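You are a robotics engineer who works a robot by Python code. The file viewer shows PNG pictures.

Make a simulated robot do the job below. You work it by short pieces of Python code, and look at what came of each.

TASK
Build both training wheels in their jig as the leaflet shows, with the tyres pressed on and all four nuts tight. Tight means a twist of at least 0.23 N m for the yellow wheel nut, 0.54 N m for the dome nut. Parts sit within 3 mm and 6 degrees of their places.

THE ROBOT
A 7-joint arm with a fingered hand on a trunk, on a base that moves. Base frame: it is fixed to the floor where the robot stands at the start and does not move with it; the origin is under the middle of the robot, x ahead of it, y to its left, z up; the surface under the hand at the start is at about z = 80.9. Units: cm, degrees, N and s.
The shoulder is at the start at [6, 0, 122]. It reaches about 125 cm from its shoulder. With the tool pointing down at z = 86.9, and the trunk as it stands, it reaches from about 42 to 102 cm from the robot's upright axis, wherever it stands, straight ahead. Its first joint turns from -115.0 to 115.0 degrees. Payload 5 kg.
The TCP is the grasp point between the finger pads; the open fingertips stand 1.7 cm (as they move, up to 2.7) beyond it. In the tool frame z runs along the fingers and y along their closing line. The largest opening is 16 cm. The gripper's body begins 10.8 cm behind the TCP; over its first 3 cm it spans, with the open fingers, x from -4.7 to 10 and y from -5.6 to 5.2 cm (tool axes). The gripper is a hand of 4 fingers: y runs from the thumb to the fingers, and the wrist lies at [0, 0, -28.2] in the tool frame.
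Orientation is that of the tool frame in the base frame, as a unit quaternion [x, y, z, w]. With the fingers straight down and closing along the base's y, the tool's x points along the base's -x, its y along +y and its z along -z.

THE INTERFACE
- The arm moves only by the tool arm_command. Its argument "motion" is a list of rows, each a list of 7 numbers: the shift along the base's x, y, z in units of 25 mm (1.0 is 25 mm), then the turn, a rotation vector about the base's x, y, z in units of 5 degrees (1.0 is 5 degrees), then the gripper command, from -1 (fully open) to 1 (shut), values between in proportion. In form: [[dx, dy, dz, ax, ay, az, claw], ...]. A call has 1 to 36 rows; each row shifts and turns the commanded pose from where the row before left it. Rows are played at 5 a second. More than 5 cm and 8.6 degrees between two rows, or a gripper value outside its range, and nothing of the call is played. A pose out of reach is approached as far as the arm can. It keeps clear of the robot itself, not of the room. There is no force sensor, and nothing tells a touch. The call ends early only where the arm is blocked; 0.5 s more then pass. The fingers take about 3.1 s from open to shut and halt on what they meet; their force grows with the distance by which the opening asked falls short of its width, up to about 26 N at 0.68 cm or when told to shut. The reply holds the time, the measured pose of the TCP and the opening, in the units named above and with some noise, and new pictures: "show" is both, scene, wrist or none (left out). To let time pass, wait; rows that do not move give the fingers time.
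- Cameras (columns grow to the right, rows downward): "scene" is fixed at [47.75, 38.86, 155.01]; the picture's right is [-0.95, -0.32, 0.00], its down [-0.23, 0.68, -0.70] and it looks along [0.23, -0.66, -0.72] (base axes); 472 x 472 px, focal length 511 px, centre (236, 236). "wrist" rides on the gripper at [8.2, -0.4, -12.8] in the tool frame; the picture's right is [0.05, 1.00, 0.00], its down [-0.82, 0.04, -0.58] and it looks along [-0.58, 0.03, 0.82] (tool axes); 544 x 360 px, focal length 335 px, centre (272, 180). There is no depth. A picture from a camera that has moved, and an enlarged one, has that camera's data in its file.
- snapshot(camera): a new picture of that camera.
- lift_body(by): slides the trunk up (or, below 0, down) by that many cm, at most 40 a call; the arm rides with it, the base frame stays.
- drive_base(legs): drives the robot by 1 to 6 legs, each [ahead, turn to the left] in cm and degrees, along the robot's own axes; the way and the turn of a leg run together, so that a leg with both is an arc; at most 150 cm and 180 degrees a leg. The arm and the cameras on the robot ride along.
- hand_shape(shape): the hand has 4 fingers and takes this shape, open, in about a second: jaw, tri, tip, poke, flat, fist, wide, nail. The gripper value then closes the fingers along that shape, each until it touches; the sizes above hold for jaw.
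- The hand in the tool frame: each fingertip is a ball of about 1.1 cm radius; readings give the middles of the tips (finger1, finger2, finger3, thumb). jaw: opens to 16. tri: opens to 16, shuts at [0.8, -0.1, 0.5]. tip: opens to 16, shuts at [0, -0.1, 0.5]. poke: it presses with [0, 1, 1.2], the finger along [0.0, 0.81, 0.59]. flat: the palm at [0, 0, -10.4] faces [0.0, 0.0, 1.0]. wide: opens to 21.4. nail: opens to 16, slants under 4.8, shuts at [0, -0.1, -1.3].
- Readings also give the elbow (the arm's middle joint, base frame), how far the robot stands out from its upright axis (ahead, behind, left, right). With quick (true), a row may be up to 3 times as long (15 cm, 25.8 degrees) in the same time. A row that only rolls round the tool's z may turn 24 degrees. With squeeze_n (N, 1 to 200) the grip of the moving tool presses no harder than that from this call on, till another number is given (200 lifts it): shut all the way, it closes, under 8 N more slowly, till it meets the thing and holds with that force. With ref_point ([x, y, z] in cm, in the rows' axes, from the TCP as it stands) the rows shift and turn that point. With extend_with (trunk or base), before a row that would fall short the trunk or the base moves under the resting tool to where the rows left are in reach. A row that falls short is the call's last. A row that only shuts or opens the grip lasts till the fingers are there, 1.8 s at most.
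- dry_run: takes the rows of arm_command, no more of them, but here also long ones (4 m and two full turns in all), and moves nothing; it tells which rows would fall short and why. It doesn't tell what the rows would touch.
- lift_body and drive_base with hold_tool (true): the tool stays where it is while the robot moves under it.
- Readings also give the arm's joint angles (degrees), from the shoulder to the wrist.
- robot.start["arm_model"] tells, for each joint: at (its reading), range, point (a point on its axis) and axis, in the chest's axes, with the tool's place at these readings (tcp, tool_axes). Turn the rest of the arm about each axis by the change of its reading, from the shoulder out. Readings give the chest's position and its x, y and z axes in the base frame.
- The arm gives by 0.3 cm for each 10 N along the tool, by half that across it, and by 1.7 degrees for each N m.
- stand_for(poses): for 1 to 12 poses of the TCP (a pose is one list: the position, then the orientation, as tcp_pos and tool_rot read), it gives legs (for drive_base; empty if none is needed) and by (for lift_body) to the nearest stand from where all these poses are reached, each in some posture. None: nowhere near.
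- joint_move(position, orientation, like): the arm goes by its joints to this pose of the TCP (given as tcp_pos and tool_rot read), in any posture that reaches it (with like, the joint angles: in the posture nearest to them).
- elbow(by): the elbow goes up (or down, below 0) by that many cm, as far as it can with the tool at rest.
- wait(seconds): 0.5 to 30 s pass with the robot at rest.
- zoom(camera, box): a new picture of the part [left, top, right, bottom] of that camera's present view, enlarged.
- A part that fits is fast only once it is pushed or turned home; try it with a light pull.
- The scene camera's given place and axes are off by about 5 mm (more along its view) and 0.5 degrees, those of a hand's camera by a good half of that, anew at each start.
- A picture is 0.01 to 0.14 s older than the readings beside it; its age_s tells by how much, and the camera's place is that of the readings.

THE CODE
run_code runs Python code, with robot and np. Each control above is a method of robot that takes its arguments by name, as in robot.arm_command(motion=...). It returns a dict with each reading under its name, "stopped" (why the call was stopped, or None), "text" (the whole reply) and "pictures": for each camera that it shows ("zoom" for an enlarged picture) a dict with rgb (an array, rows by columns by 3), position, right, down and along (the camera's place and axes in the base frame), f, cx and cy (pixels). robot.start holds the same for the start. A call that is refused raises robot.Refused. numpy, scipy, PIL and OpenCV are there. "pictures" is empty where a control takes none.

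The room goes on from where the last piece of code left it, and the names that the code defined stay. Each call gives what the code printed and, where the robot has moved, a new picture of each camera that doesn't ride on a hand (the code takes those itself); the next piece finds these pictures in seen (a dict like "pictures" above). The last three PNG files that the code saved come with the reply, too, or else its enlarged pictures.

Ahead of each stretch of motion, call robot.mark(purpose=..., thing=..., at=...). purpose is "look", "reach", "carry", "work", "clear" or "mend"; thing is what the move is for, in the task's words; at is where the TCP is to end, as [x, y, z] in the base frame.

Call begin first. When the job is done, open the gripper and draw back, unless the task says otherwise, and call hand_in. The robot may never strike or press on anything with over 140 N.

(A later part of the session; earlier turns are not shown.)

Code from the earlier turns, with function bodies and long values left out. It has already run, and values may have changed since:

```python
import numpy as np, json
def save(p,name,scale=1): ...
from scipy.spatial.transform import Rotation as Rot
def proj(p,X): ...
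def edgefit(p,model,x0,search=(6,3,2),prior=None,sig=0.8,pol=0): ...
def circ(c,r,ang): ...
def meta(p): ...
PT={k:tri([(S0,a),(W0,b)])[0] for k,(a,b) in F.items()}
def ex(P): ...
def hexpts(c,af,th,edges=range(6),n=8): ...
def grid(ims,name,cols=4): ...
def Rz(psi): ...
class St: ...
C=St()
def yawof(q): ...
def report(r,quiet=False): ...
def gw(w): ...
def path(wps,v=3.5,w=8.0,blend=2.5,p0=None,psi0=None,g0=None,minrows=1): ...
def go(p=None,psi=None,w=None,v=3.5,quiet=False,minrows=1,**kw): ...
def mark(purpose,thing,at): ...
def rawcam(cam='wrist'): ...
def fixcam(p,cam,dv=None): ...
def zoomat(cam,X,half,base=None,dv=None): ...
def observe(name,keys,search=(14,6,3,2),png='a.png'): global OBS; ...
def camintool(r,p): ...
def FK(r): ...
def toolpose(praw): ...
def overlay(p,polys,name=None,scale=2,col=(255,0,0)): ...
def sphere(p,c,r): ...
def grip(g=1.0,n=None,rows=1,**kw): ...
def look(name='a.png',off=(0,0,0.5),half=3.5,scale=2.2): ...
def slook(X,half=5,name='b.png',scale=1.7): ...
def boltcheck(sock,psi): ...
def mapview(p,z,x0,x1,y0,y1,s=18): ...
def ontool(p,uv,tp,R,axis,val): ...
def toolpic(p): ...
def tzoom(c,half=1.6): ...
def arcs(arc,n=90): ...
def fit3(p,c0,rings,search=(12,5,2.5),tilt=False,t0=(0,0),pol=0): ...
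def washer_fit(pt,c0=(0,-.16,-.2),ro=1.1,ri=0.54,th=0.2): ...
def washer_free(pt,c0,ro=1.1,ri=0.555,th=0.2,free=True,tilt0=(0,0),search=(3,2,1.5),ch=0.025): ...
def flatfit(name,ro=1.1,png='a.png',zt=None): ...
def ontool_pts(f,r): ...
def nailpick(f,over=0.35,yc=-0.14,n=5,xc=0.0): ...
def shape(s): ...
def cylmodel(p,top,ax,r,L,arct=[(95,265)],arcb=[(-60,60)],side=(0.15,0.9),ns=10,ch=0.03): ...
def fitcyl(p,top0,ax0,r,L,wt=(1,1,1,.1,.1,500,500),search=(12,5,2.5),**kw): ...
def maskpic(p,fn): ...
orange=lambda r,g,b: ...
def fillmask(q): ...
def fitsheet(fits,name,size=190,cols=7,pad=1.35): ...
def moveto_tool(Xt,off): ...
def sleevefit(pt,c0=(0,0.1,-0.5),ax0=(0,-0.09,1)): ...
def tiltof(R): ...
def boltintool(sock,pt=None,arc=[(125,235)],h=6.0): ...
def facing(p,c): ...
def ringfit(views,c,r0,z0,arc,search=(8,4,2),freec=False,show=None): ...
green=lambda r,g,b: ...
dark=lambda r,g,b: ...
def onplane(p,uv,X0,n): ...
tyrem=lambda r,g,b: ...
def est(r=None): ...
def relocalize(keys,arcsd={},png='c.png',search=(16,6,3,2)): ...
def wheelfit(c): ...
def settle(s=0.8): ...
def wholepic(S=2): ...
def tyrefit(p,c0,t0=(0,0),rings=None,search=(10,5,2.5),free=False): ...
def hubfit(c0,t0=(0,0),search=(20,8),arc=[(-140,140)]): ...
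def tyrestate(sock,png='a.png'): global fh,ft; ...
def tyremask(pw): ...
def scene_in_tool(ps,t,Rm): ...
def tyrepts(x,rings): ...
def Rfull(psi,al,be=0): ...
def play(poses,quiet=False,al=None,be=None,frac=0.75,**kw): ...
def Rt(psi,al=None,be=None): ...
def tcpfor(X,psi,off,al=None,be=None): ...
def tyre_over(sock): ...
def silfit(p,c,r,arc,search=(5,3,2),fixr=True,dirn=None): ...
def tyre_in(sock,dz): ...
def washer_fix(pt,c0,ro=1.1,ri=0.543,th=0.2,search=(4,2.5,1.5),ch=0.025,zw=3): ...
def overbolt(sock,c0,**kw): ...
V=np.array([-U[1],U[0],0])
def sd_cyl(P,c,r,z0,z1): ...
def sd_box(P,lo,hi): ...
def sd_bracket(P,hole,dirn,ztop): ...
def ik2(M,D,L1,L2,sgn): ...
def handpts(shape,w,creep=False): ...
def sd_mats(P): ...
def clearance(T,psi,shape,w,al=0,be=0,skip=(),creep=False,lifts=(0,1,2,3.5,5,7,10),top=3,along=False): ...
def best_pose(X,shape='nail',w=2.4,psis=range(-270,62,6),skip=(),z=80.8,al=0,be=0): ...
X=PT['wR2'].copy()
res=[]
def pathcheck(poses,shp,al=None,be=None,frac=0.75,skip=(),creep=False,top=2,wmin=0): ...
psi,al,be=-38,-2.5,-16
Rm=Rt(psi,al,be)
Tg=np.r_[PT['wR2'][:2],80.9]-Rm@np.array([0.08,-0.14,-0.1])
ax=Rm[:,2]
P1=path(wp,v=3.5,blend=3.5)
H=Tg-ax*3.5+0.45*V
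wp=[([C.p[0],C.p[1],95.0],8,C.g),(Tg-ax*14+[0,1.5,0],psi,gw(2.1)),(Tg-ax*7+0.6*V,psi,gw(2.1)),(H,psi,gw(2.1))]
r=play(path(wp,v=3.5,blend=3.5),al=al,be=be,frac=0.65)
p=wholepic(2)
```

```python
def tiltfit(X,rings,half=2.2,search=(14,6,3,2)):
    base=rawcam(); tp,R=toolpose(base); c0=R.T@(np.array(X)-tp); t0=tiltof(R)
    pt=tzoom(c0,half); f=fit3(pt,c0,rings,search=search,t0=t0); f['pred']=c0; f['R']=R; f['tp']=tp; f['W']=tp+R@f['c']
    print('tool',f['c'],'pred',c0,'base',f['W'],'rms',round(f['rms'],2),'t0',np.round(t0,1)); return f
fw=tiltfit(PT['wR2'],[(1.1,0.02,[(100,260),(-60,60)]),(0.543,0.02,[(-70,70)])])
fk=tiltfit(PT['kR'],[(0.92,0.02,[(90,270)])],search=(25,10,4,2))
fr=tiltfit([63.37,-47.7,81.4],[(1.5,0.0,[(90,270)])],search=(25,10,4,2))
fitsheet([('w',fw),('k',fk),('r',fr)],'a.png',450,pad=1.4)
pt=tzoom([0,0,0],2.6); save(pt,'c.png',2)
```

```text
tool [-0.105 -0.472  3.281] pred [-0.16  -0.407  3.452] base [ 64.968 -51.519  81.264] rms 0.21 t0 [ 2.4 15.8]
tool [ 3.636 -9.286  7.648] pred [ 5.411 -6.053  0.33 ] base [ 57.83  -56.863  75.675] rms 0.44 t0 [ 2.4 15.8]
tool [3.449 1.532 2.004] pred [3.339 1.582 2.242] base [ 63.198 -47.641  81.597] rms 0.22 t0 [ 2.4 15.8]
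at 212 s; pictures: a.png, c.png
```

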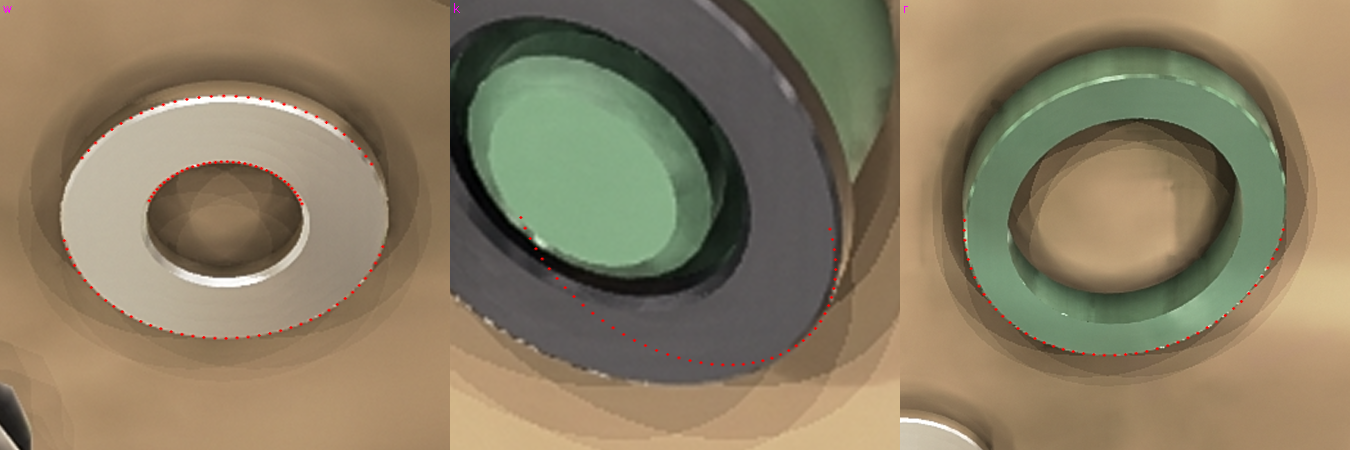

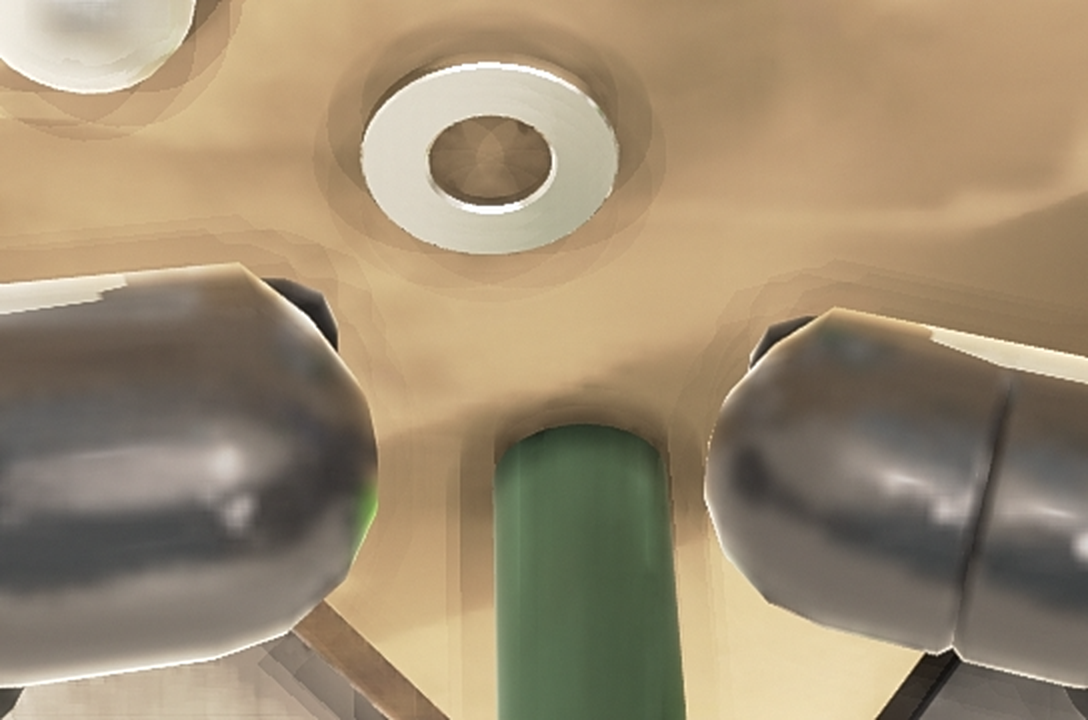

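```python
T=moveto_tool(fw['c'],[0.2,-0.14,0.8])
r=go(T,w=1.78,v=1.2,minrows=3)
print(r['fingertips']); est()
fw=tiltfit(PT['wR2'],[(1.1,0.02,[(150,210),(-50,50)]),(0.543,0.02,[(-70,70)])])
fitsheet([('w',fw)],'a.png',450,pad=1.8)
p=wholepic(1); save(p,'c.png',2)
slook(PT['wR2']+[0,-2,3],8,'b.png',2)
```

```text
t=212.8 cmd=[ 65.103 -51.335  81.881] psi=-38.0 err=[-0.203 -0.205  0.159] dpsi=-0.08 tilt=[ -7.82 -13.98] w=1.75 j=[49.0, 56.0, 9.2, 94.1, -13.0, 14.9, -84.8] 
[[2.96, 12.52, -1.46], [0.02, 1.84, -1.22], [-2.98, 12.51, -1.49], [0.02, -2.24, -1.42]]
reading [-0.203 -0.205  0.159] cam [ 0.038 -0.183  0.005] fk [-0.078 -0.102  0.248]
tool [ 0.199 -0.093  0.841] pred [ 0.248 -0.067  0.726] base [ 65.139 -51.589  81.02 ] rms 0.18 t0 [ 2.4 15.9]
at 213 s; pictures: scene, a.png, c.png, b.png
```

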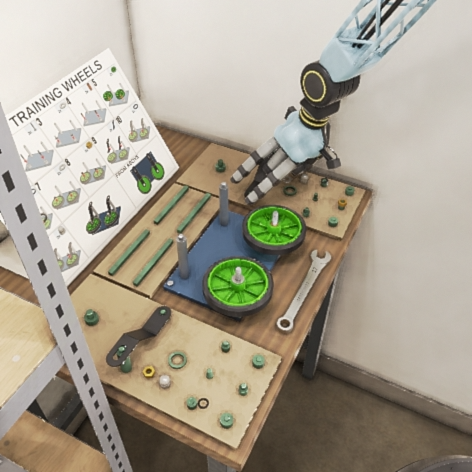

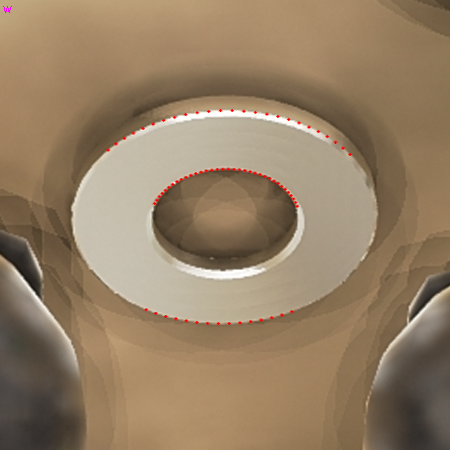

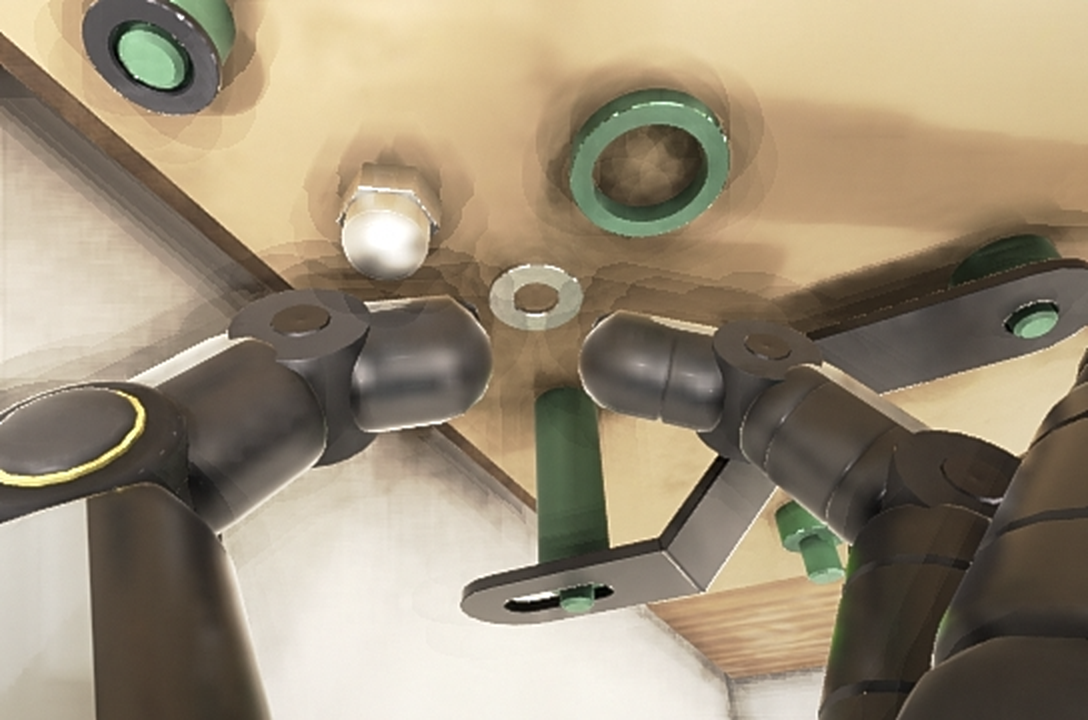

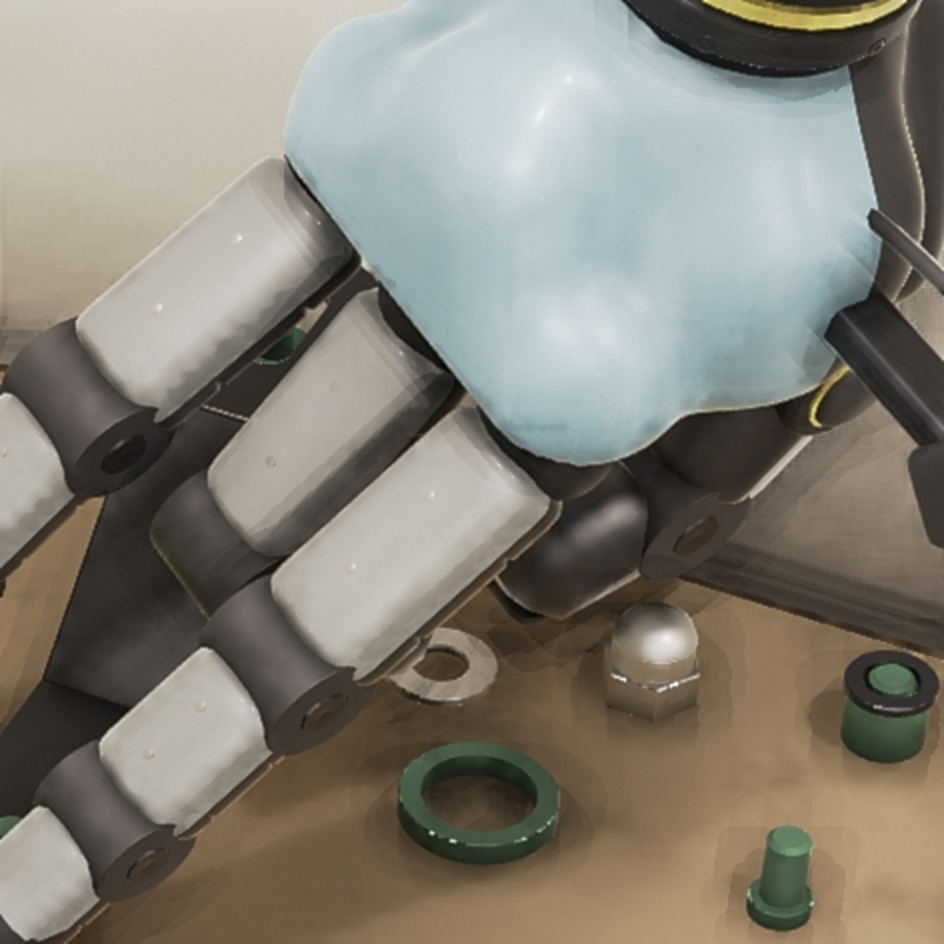

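```python
T=moveto_tool(fw['c'],[0.2,-0.12,-0.38])
r=go(T,v=0.8,minrows=2)
print(r['fingertips']); est()
fw=tiltfit(PT['wR2'],[(1.1,0.02,[(160,200),(-45,45)]),(0.543,0.02,[(-70,70)])])
fitsheet([('w',fw)],'a.png',600,pad=1.8)
p=wholepic(1); save(p,'c.png',2)
slook(PT['wR2']+[0,-1,1],6,'b.png',2)
```

```text
t=214.0 cmd=[ 65.418 -51.48   80.71 ] psi=-38.0 err=[-0.188 -0.08   0.15 ] dpsi=0.29 tilt=[ -7.81 -14.11] w=1.8 j=[48.8, 57.2, 9.0, 93.4, -13.2, 14.3, -84.7] 
[[2.96, 12.52, -1.46], [0.02, 1.84, -1.22], [-2.98, 12.51, -1.49], [0.02, -2.24, -1.42]]
reading [-0.188 -0.08   0.15 ] cam [-0.151 -0.075  0.31 ] fk [-0.236 -0.076  0.306]
tool [ 0.114 -0.107 -0.223] pred [ 0.125 -0.078 -0.141] base [ 65.061 -51.541  81.198] rms 0.01 t0 [ 2.3 15.9]
at 214 s; pictures: scene, a.png, c.png, b.png
```

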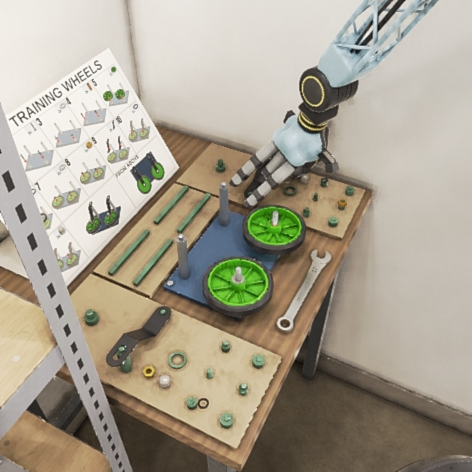

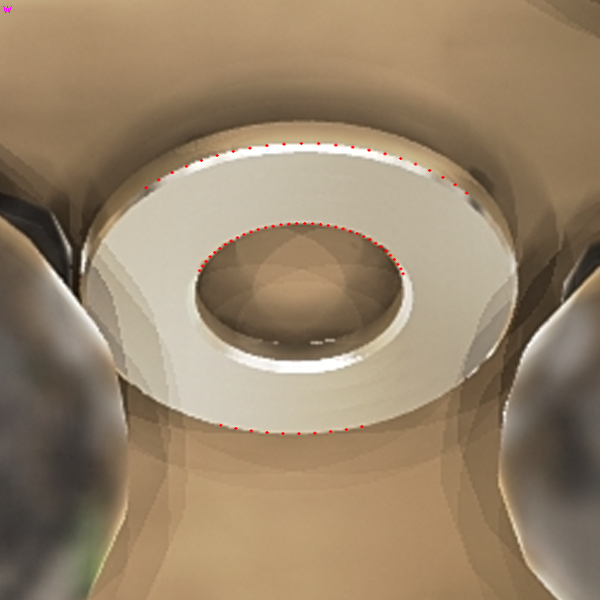

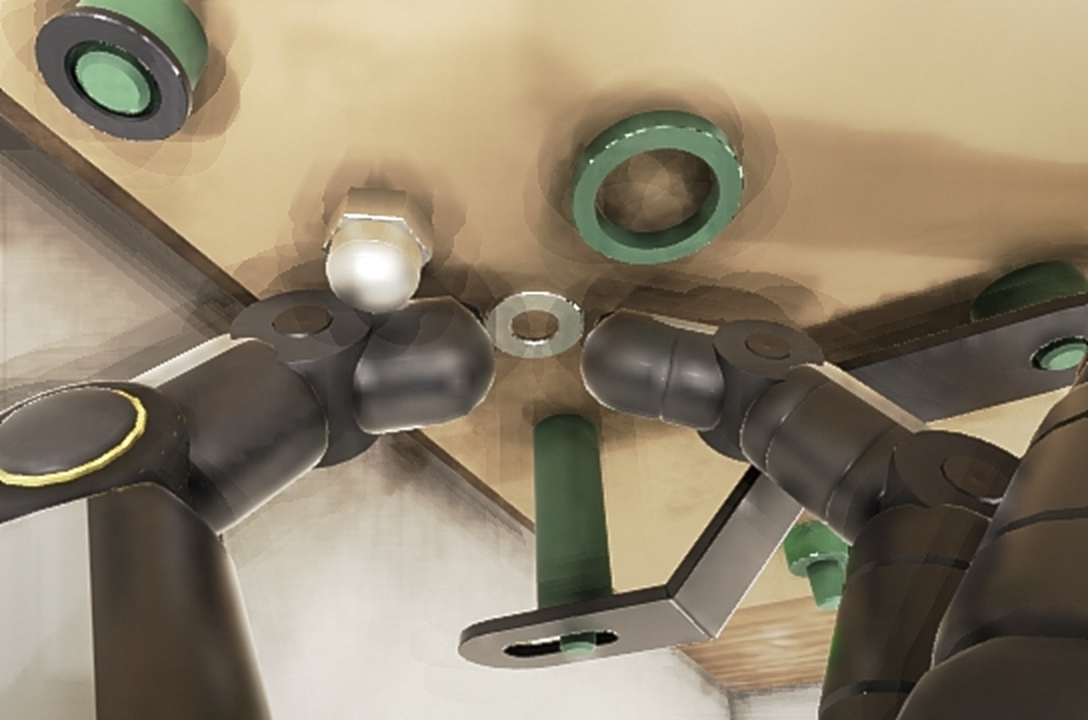

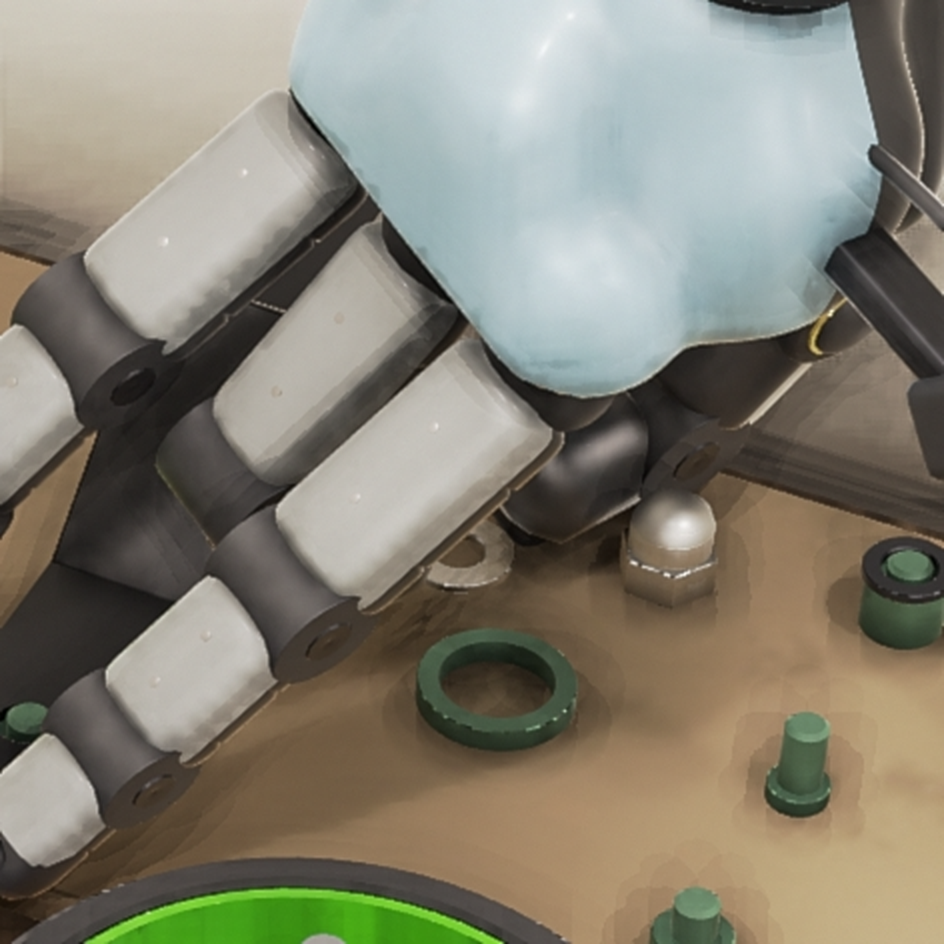

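```python
T=C.p+[0,0,-0.16]
r=play([(T,C.psi,C.g),(T,C.psi,1.0)],squeeze_n=5); print(r['fingertips'])
pt=tzoom([0.1,-0.1,-0.2],1.9); save(pt,'a.png',2)
```

```text
t=215.3 cmd=[ 65.418 -51.48   80.55 ] psi=-38.0 err=[-0.218 -0.03   0.39 ] dpsi=0.29 tilt=[ -7.46 -14.12] w=1.48 j=[49.2, 57.3, 9.5, 93.1, -13.2, 14.7, -85.0] 
[[3.0, 12.17, -1.17], [-0.03, 1.63, -1.2], [-3.02, 11.47, -0.57], [0.0, -2.08, -1.51]]
at 215 s; pictures: scene, a.png
```

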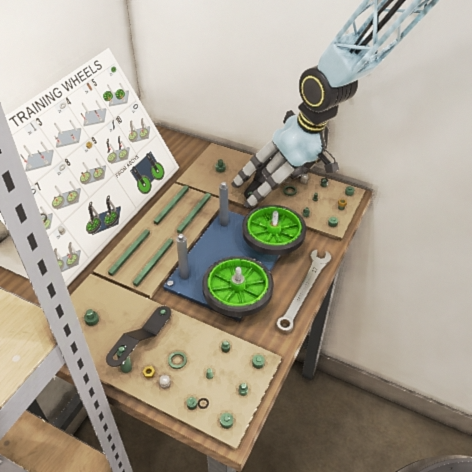

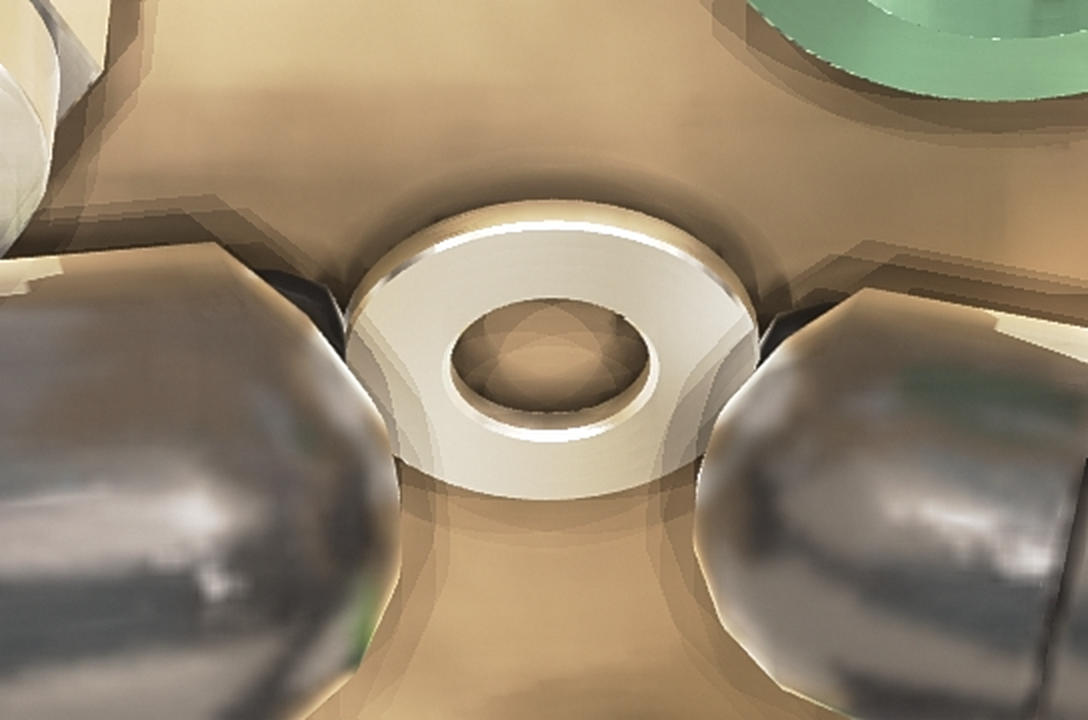

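```python
mark('carry','flat washer (right, step 7)',PT['sockR']+[0,0,3.2])
ax=Rt(C.psi)[:,2]; p0=C.p.copy()
r=play([(p0-ax*0.6,C.psi,1.0),(p0-ax*1.4+0.05*V,C.psi,1.0),(p0-ax*2.2+0.15*V,C.psi,1.0),(p0-ax*3.0+0.25*V,C.psi,1.0)]); print(r['fingertips'])
pt=tzoom([0.1,-0.1,-0.2],1.9); save(pt,'a.png',2)
p=wholepic(1); save(p,'c.png',2)
```

```text
t=216.6 cmd=[ 64.722 -50.825  83.431] psi=-38.0 err=[-0.032 -0.055  0.099] dpsi=-0.19 tilt=[ -7.94 -13.93] w=1.4 j=[49.0, 54.1, 9.4, 95.8, -13.1, 15.0, -84.3] 
[[2.97, 11.14, -0.4], [-0.03, 1.63, -1.2], [-2.97, 10.52, -0.09], [-0.05, -2.17, -1.44]]
at 217 s; pictures: scene, a.png, c.png
```

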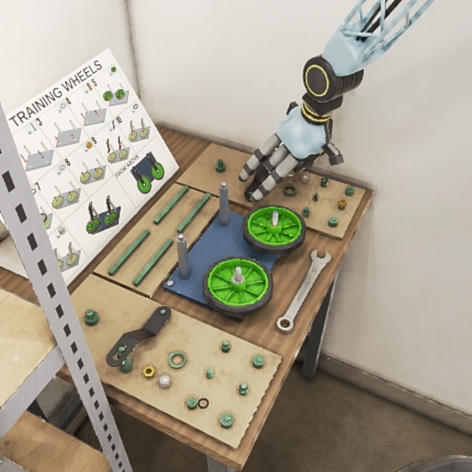

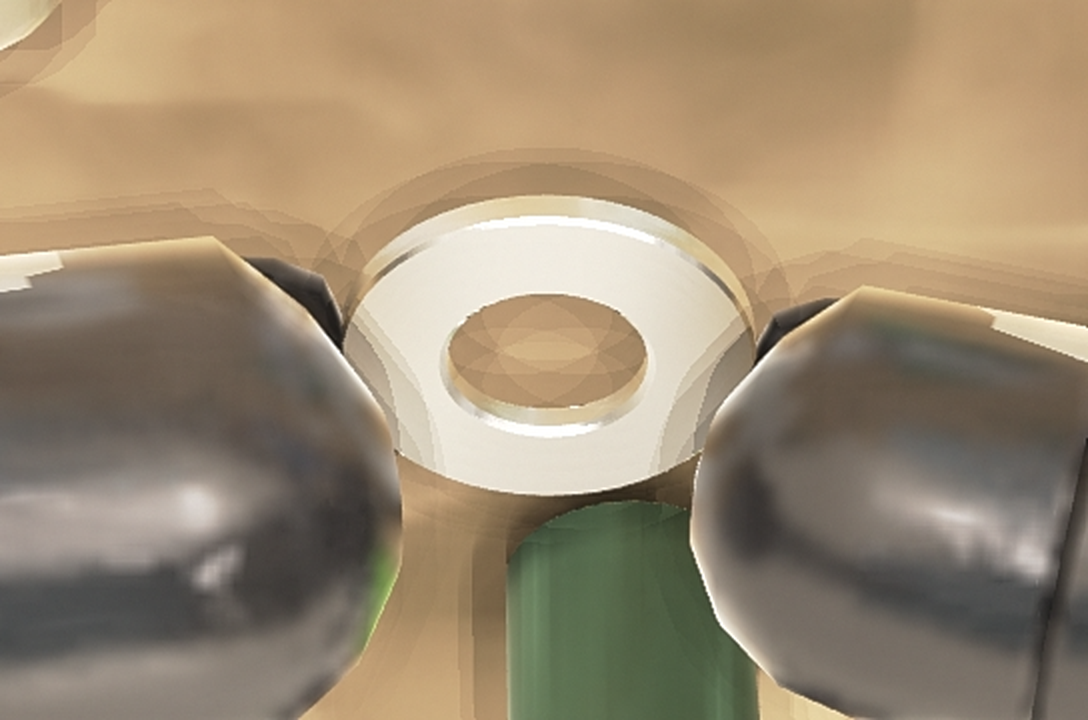

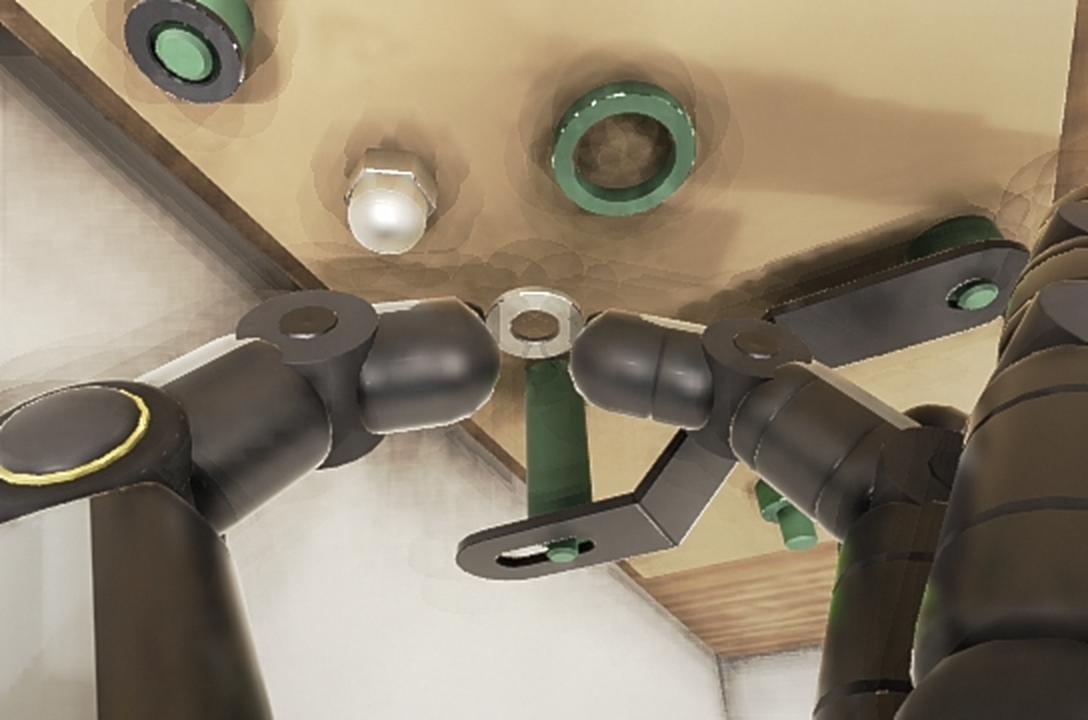

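```python
base=rawcam(); tp,R=toolpose(base); t0=tiltof(R)
pt=tzoom([0.1,-0.1,-0.2],1.9)
fw=fit3(pt,[0.15,-0.13,-0.25],[(1.1,0.02,[(150,210),(-50,50)]),(0.543,0.02,[(-70,70)]),(1.1,0.18,[(-40,40)])],search=(8,4,2),tilt=True,t0=t0); print(fw['c'],fw['tilt'],fw['rms'],t0)
pk=zoomat('wrist',PT['kR']+[0.2,-0.1,0],2.4); pd=zoomat('wrist',PT['dR'],2.2)
VIEW={'kR1':pk,'dR1':pd}
overlay(pk,[circ(PT['kR'],0.92,arcs([(0,360)]))],'b.png',1.5); overlay(pd,[hexpts(PT['dR'],1.7,20)[0]],'c.png',1.5)
fitsheet([('w',fw)],'a.png',500,pad=1.5)
```

```text
[ 0.04  -0.103 -0.107] [ 0.498 15.211] 0.11006692671563269 (np.float64(2.3892525202231205), np.float64(15.925617779463016))
at 217 s; pictures: b.png, c.png, a.png
```

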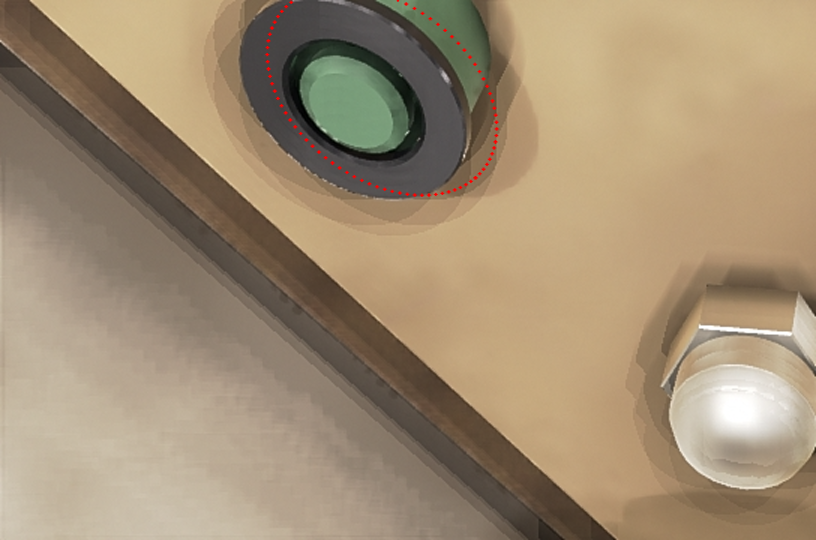

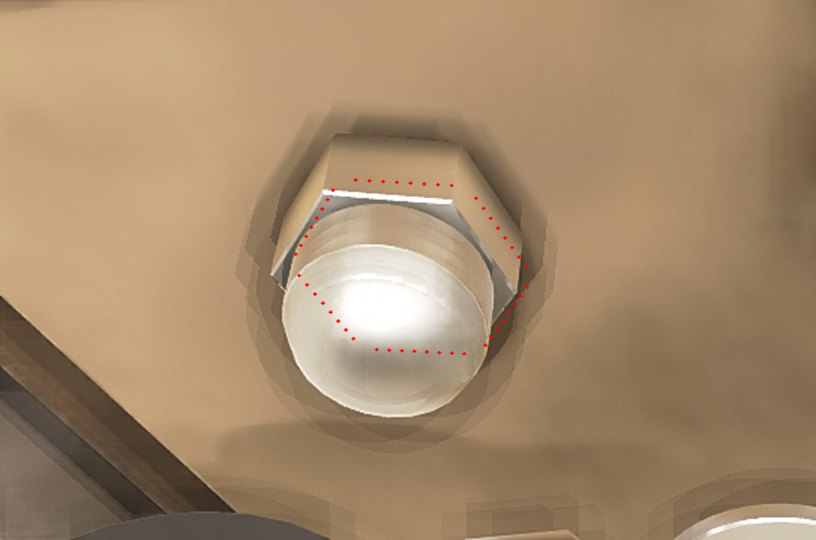

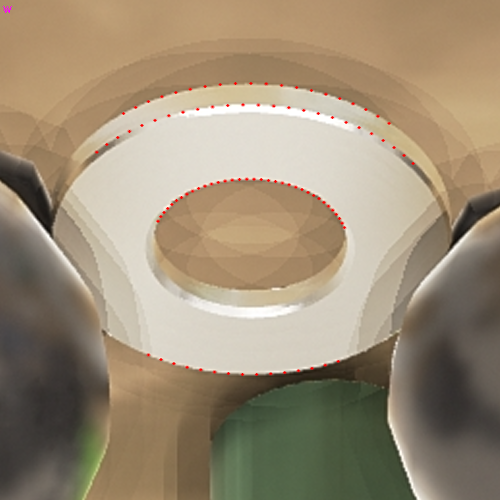

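```python
WOFF=np.array([0.08,-0.105,-0.17])
psi,al,be=35,-1.5,-15.5
top=np.r_[PT['sockR'][:2],89.02+0.2+0.65]
Tb=tcpfor(top,psi,WOFF,al,be); print(Tb)
ax=Rt(C.psi)[:,2]
wp=[(C.p-ax*10.5+V*1.5,-30,1.0),(np.r_[Tb[:2],94.5],psi-4,1.0),(Tb,psi,1.0)]
P1=path(wp,v=2.5,w=7.5,blend=4)
out=pathcheck(P1,'nail',al,be,frac=0.75,creep=True,wmin=1.4)
for z in (86.4,): print(clearance(np.r_[Tb[:2],z],psi,'nail',2.6,al,be,creep=True,lifts=(0,),top=6))
```

```text
[ 62.718 -31.135  89.73 ]
0 [ 64.4 -50.5  84.7] -37 [ -2.4 -16. ] [(0.87, 'wall', 'thumb'), (1.27, 'brR', 'creep')]
1 [ 63.9 -49.8  87. ] -35 [ -2.3 -15.9] [(1.31, 'wall', 'thumb'), (2.09, 'wheelR', 'idle')]
2 [ 63.4 -49.1  89.3] -33 [ -2.2 -15.9] [(1.75, 'wall', 'thumb'), (2.64, 'wheelR', 'creep')]
3 [ 62.9 -48.2  91.5] -31 [ -2.1 -15.8] [(2.4, 'wall', 'thumb'), (4.03, 'wheelR', 'creep')]
4 [ 62.5 -46.4  93.1] -24 [ -2.  -15.8] [(3.72, 'wall', 'thumb'), (4.19, 'wheelR', 'creep')]
5 [ 62.5 -44.4  93.7] -17 [ -2.  -15.7] [(3.16, 'wheelR', 'creep'), (4.81, 'posts', 'creep')]
6 [ 62.5 -42.3  93.8] -10 [ -1.9 -15.7] [(2.95, 'wheelR', 'creep'), (5.29, 'posts', 'creep')]
7 [ 62.5 -40.3  94. ] -2 [ -1.8 -15.6] [(3.44, 'wheelR', 'creep'), (6.76, 'posts', 'creep')]
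8 [ 62.6 -38.3  94.1] 5 [ -1.7 -15.6] [(4.59, 'wheelR', 'creep'), (8.75, 'posts', 'creep')]
9 [ 62.6 -36.3  94.2] 12 [ -1.6 -15.5] [(5.71, 'wheelR', 'mid'), (9.07, 'wheelL', 'creep')]
10 [ 62.7 -34.2  94.3] 20 [ -1.5 -15.5] [(5.39, 'wheelR', 'mid'), (8.59, 'wheelL', 'creep')]
11 [ 62.7 -32.3  94.2] 27 [ -1.5 -15.5] [(5.22, 'wheelR', 'mid'), (8.01, 'wheelL', 'creep')]
12 [ 62.7 -31.1  92.3] 33 [ -1.5 -15.5] [(3.37, 'wheelR', 'thumb'), (6.37, 'wheelL', 'creep')]
13 [ 62.7 -31.1  90.6] 34 [ -1.5 -15.5] [(1.72, 'wheelR', 'thumb'), (4.75, 'wheelL', 'creep')]
14 [ 62.7 -31.1  89.7] 35 [ -1.5 -15.5] [(0.93, 'wheelR', 'thumb'), (3.97, 'wheelL', 'creep')]
[(0.37, 'wheelR', 'thumb'), (1.17, 'wheelL', 'creep'), (3.21, 'socks', 'thumb'), (5.13, 'plate', 'thumb'), (6.12, 'mat', 'idle'), (6.78, 'posts', 'thumb')]
at 217 s; pictures: none, as the robot has not moved
```

```python
r=play(P1,al=al,be=be); print(r['fingertips']); est()
def overbolt2(sock,c0,t0w=None,ro=1.1,ri=0.543):
    base=rawcam(); tp,R=toolpose(base); t0=tiltof(R)
    pt=tzoom([0,0,0.3],2.0)
    fw=fit3(pt,c0,[(ro,0.02,[(150,210),(-50,50)]),(ri,0.02,[(-70,70)]),(ro,0.18,[(-40,40)])],search=(6,3,2),tilt=True,t0=t0 if t0w is None else t0w); print('washer',fw['c'],fw['tilt'],round(fw['rms'],2),'level would be',np.round(t0,1))
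    fh=hubfit(R.T@(PT[sock]+[0,0,3.1]-tp),search=(14,6),arc=[(-110,110)],t0=t0)
    up=R.T@[0,0,1]; cb=fh['c']+2.88*up; print('bolt top',cb)
    overlay(pt,[circ([0,0,0],0.38,arcs([(0,360)]))@Rot.from_rotvec(np.radians([t0[0],t0[1],0])).as_matrix().T+cb],'b.png',1.6)
    fitsheet([('a',fw),('b',fh)],'a.png',450,pad=1.15); return fw,fh,cb,up,pt
fw,fh,cb,up,pt=overbolt2('sockR',WOFF)
d=cb-fw['c']; print('lateral (tool)',d-(d@up)*up,'down',-(d@up))
```

```text
t=220.1 cmd=[ 62.718 -31.135  89.73 ] psi=35.0 err=[-0.168 -0.265  0.01 ] dpsi=0.15 tilt=[ 10.17 -11.79] w=1.33 j=[65.7, 51.0, 39.6, 109.5, -32.1, 27.6, -135.4] 
[[3.03, 10.06, 0.17], [0.02, 1.66, -1.16], [-2.98, 9.92, 0.22], [0.0, -2.05, -1.37]]
reading [-0.168 -0.265  0.01 ] cam [-0.014  0.026  0.127] fk [-0.191 -0.021  0.205]
washer [ 0.056 -0.084 -0.103] [ 0.229 15.401] 0.09 level would be [ 1.6 15.6]
hub [ 1.123 -0.106  3.49 ] pred [ 1.132 -0.24   3.54 ] 0.48
bolt top [ 0.34  -0.027  0.72 ]
lateral (tool) [ 0.048  0.081 -0.011] down 0.8673949240790049
at 220 s; pictures: scene, b.png, a.png
```

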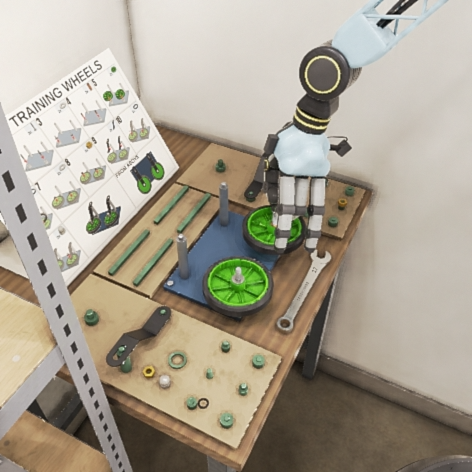

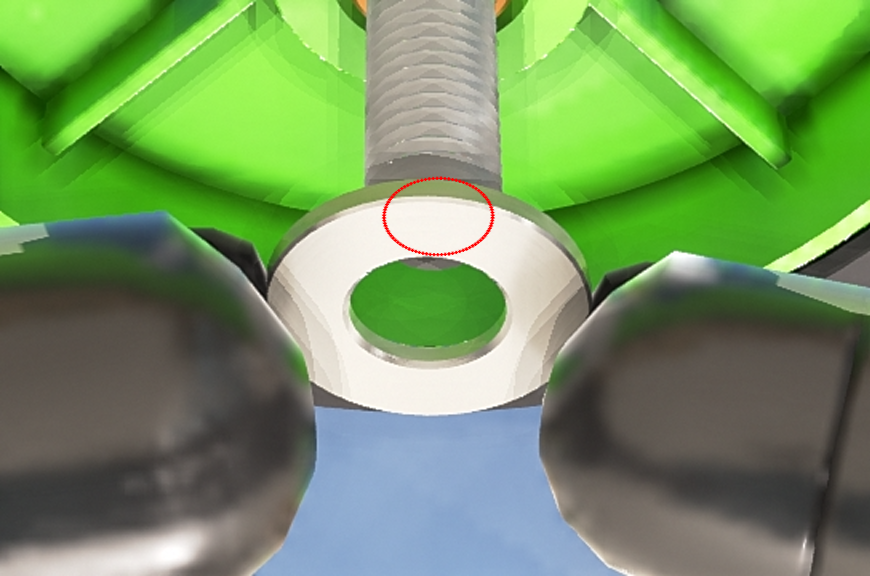

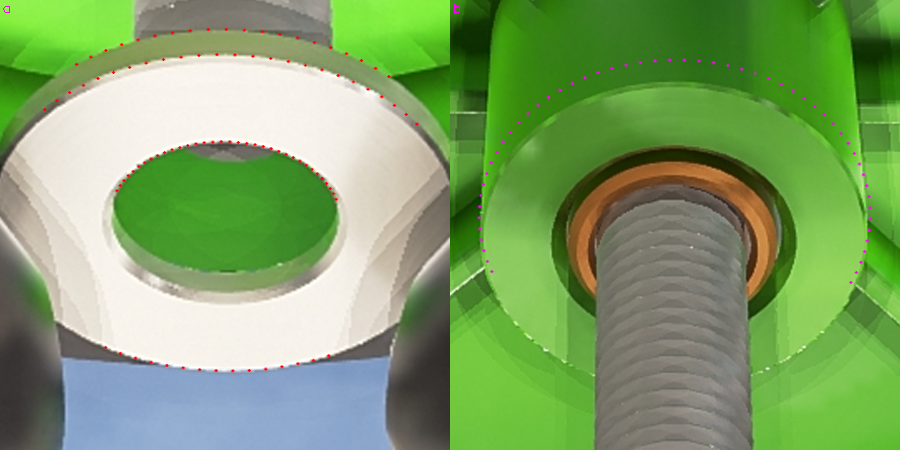

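```python
base=rawcam(); tp,R=toolpose(base); t0=tiltof(R); up=R.T@[0,0,1]
ph=tzoom([0.9,-0.1,3.5],1.8)
fh=fit3(ph,[0.92,-0.1,3.52],[(1.302,0,[(-150,150)]),(0.81,0,[(-110,110)])],search=(8,4,2),t0=t0); print(fh['c'],fh['rms'])
fh2=fit3(ph,fh['c'],[(1.302,0,[(-150,150)])],search=(4,2),t0=t0); print(fh2['c'],fh2['rms'])
cb=fh2['c']+2.88*up; print('bolt top',cb)
Rl=Rot.from_rotvec(np.radians([t0[0],t0[1],0])).as_matrix()
overlay(pt,[circ([0,0,0],0.38,arcs([(0,360)]))@Rl.T+cb,circ([0,0,0.12],0.5,arcs([(0,360)]))@Rl.T+cb],'b.png',1.6)
fitsheet([('a',fh),('b',fh2)],'a.png',500,pad=1.15)
d=cb-fw['c']; print('lateral (tool)',d-(d@up)*up,'down',-(d@up))
```

```text
[ 0.968 -0.107  3.528] 0.3140309785415618
[ 0.957 -0.106  3.557] 0.1485248093681585
bolt top [ 0.174 -0.027  0.786]
lateral (tool) [-0.123  0.081  0.037] down 0.886168365452796
at 220 s; pictures: b.png, a.png
```

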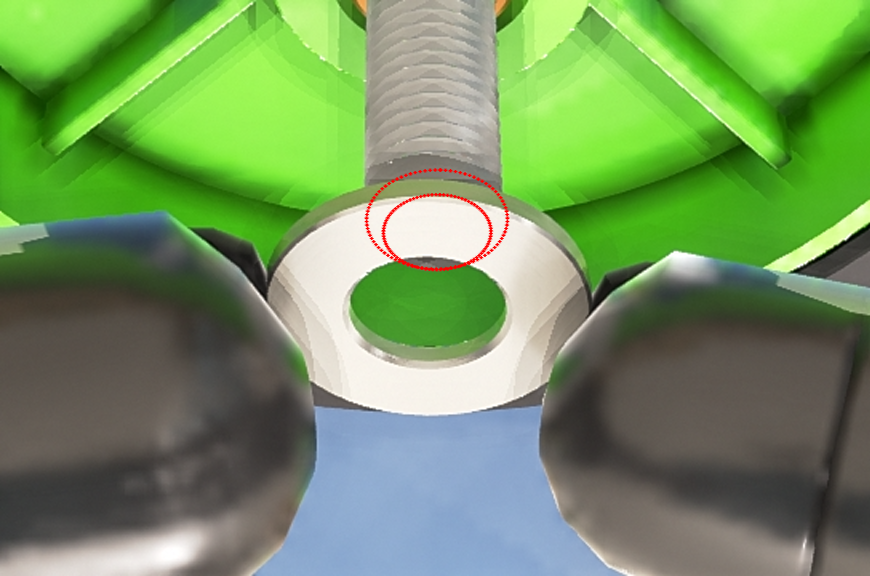

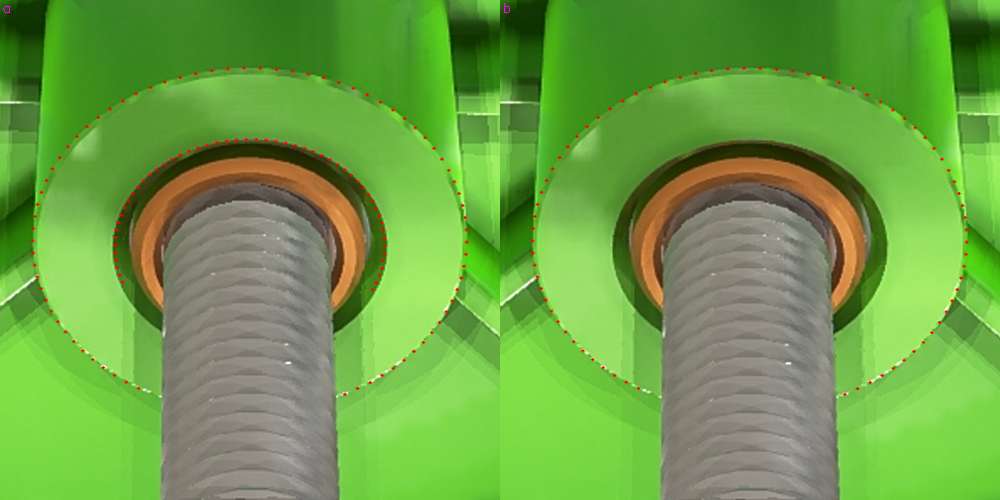

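```python
lat=np.array([-0.123,0.055,0.037]); T=C.p+Rt(C.psi)@lat; T[2]=C.p[2]-0.55
r=go(T,minrows=2,v=1)
def bolttop(pt,cb,t0,arc=[(130,230)],search=(8,4,2)):
    Rl=Rot.from_rotvec(np.radians([t0[0],t0[1],0])).as_matrix()
    def model(x): 
        c=np.array(cb)+Rl@[x[0],x[1],0]; return circ([0,0,0],.38,arcs(arc))@Rl.T+c,circ([0,0,0],.38,arcs(arc)+.01)@Rl.T+c
    x,rms,e=edgefit(pt,model,[0,0],search); c=np.array(cb)+Rl@[x[0],x[1],0]
    return dict(c=c,rms=rms,uv=proj(pt,c)[0],poly=proj(pt,model(x)[0]),p=pt)
def hub2(c0,t0):
    ph=tzoom(c0,1.8); f=fit3(ph,c0,[(1.302,0,[(-150,150)])],search=(10,4,2),t0=t0); f['mag']=1; return f
base=rawcam(); tp,R=toolpose(base); t0=tiltof(R); up=R.T@[0,0,1]
fh=hub2(fh2['c']-lat+0.55*up,t0); cb=fh['c']+2.88*up
pt=tzoom([0,0,0.1],1.6); fb=bolttop(pt,cb,t0); print('hub',fh['c'],'top',cb,'seen',fb['c'],fb['rms'])
for c in (cb,fb['c']):
    d=c-fw['c']; print('lateral (tool)',d-(d@up)*up,'down',-(d@up))
fitsheet([('a',fh),('b',fb)],'a.png',500,pad=1.3); save(pt,'b.png',1.6)
```

```text
t=220.7 cmd=[ 62.791 -31.016  89.18 ] psi=35.0 err=[-0.031 -0.064  0.1  ] dpsi=0.15 tilt=[ 10.2  -11.89] w=1.33 j=[65.2, 51.4, 39.2, 109.4, -32.3, 27.1, -135.1] 
hub [ 0.972 -0.114  3.055] top [ 0.187 -0.041  0.285] seen [ 0.171 -0.062  0.289] 0.017022525147735626
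lateral (tool) [ 0.02   0.054 -0.004] down 0.408125519764119
lateral (tool) [ 0.003  0.033 -0.   ] down 0.4080726161002018
at 221 s; pictures: scene, a.png, b.png
```

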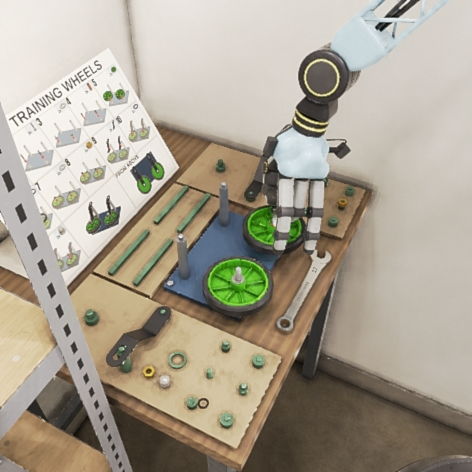

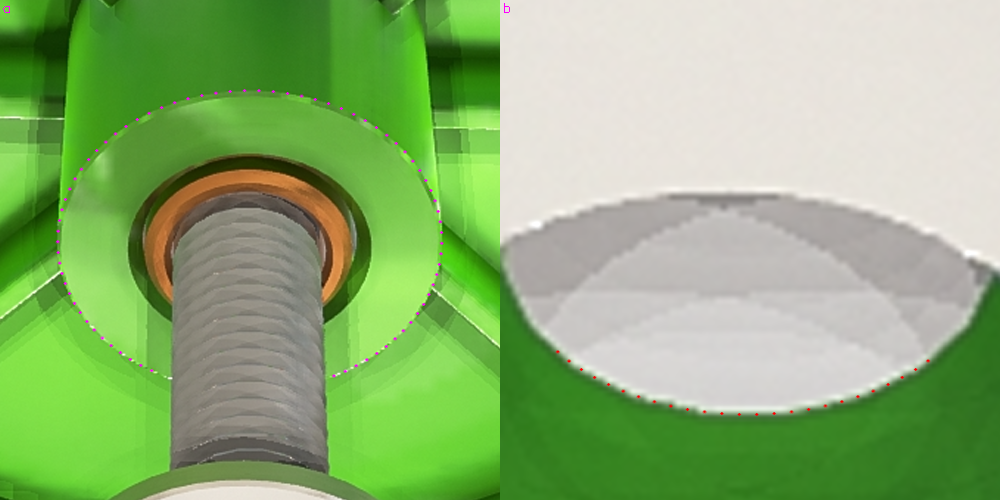

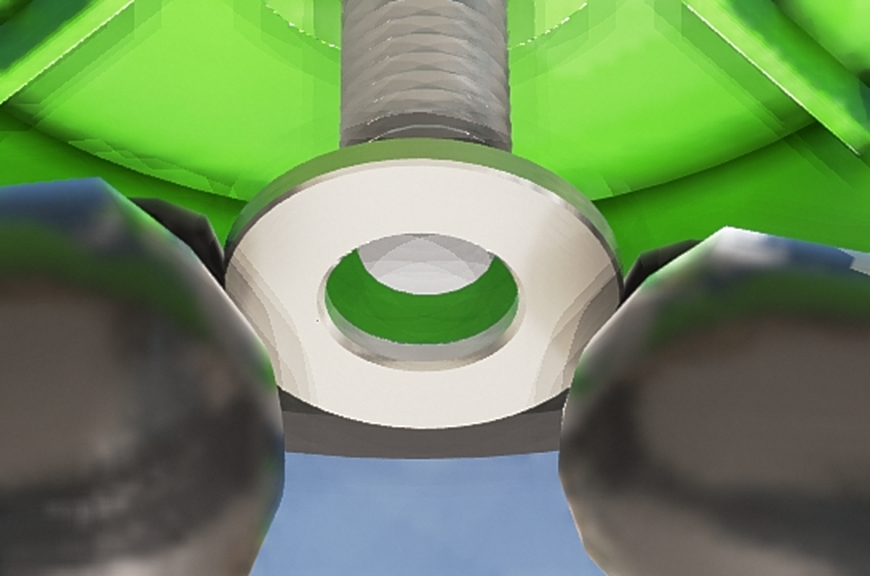

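```python
T0=C.p+Rt(C.psi)@np.array([0,0.03,0]); z0=C.p[2]
r=play([(np.r_[T0[:2],z0-dz],C.psi,1.0) for dz in (0.3,0.65,1.2,1.9,2.5,2.85)]); print(r['fingertips'])
pt=tzoom([0,0,0.0],2.2); save(pt,'a.png',1.8)
slook(PT['sockR']+[0,0,4],4,'b.png',1.6)
```

```text
t=222.3 cmd=[ 62.773 -30.992  86.33 ] psi=35.0 err=[-0.243 -0.138  0.25 ] dpsi=0.15 tilt=[ 10.2  -11.89] w=1.35 j=[63.9, 53.6, 37.1, 108.9, -33.7, 24.9, -134.6] 
[[3.03, 10.06, 0.17], [0.02, 1.66, -1.16], [-2.98, 9.92, 0.22], [0.0, -2.05, -1.37]]
at 222 s; pictures: scene, a.png, b.png
```

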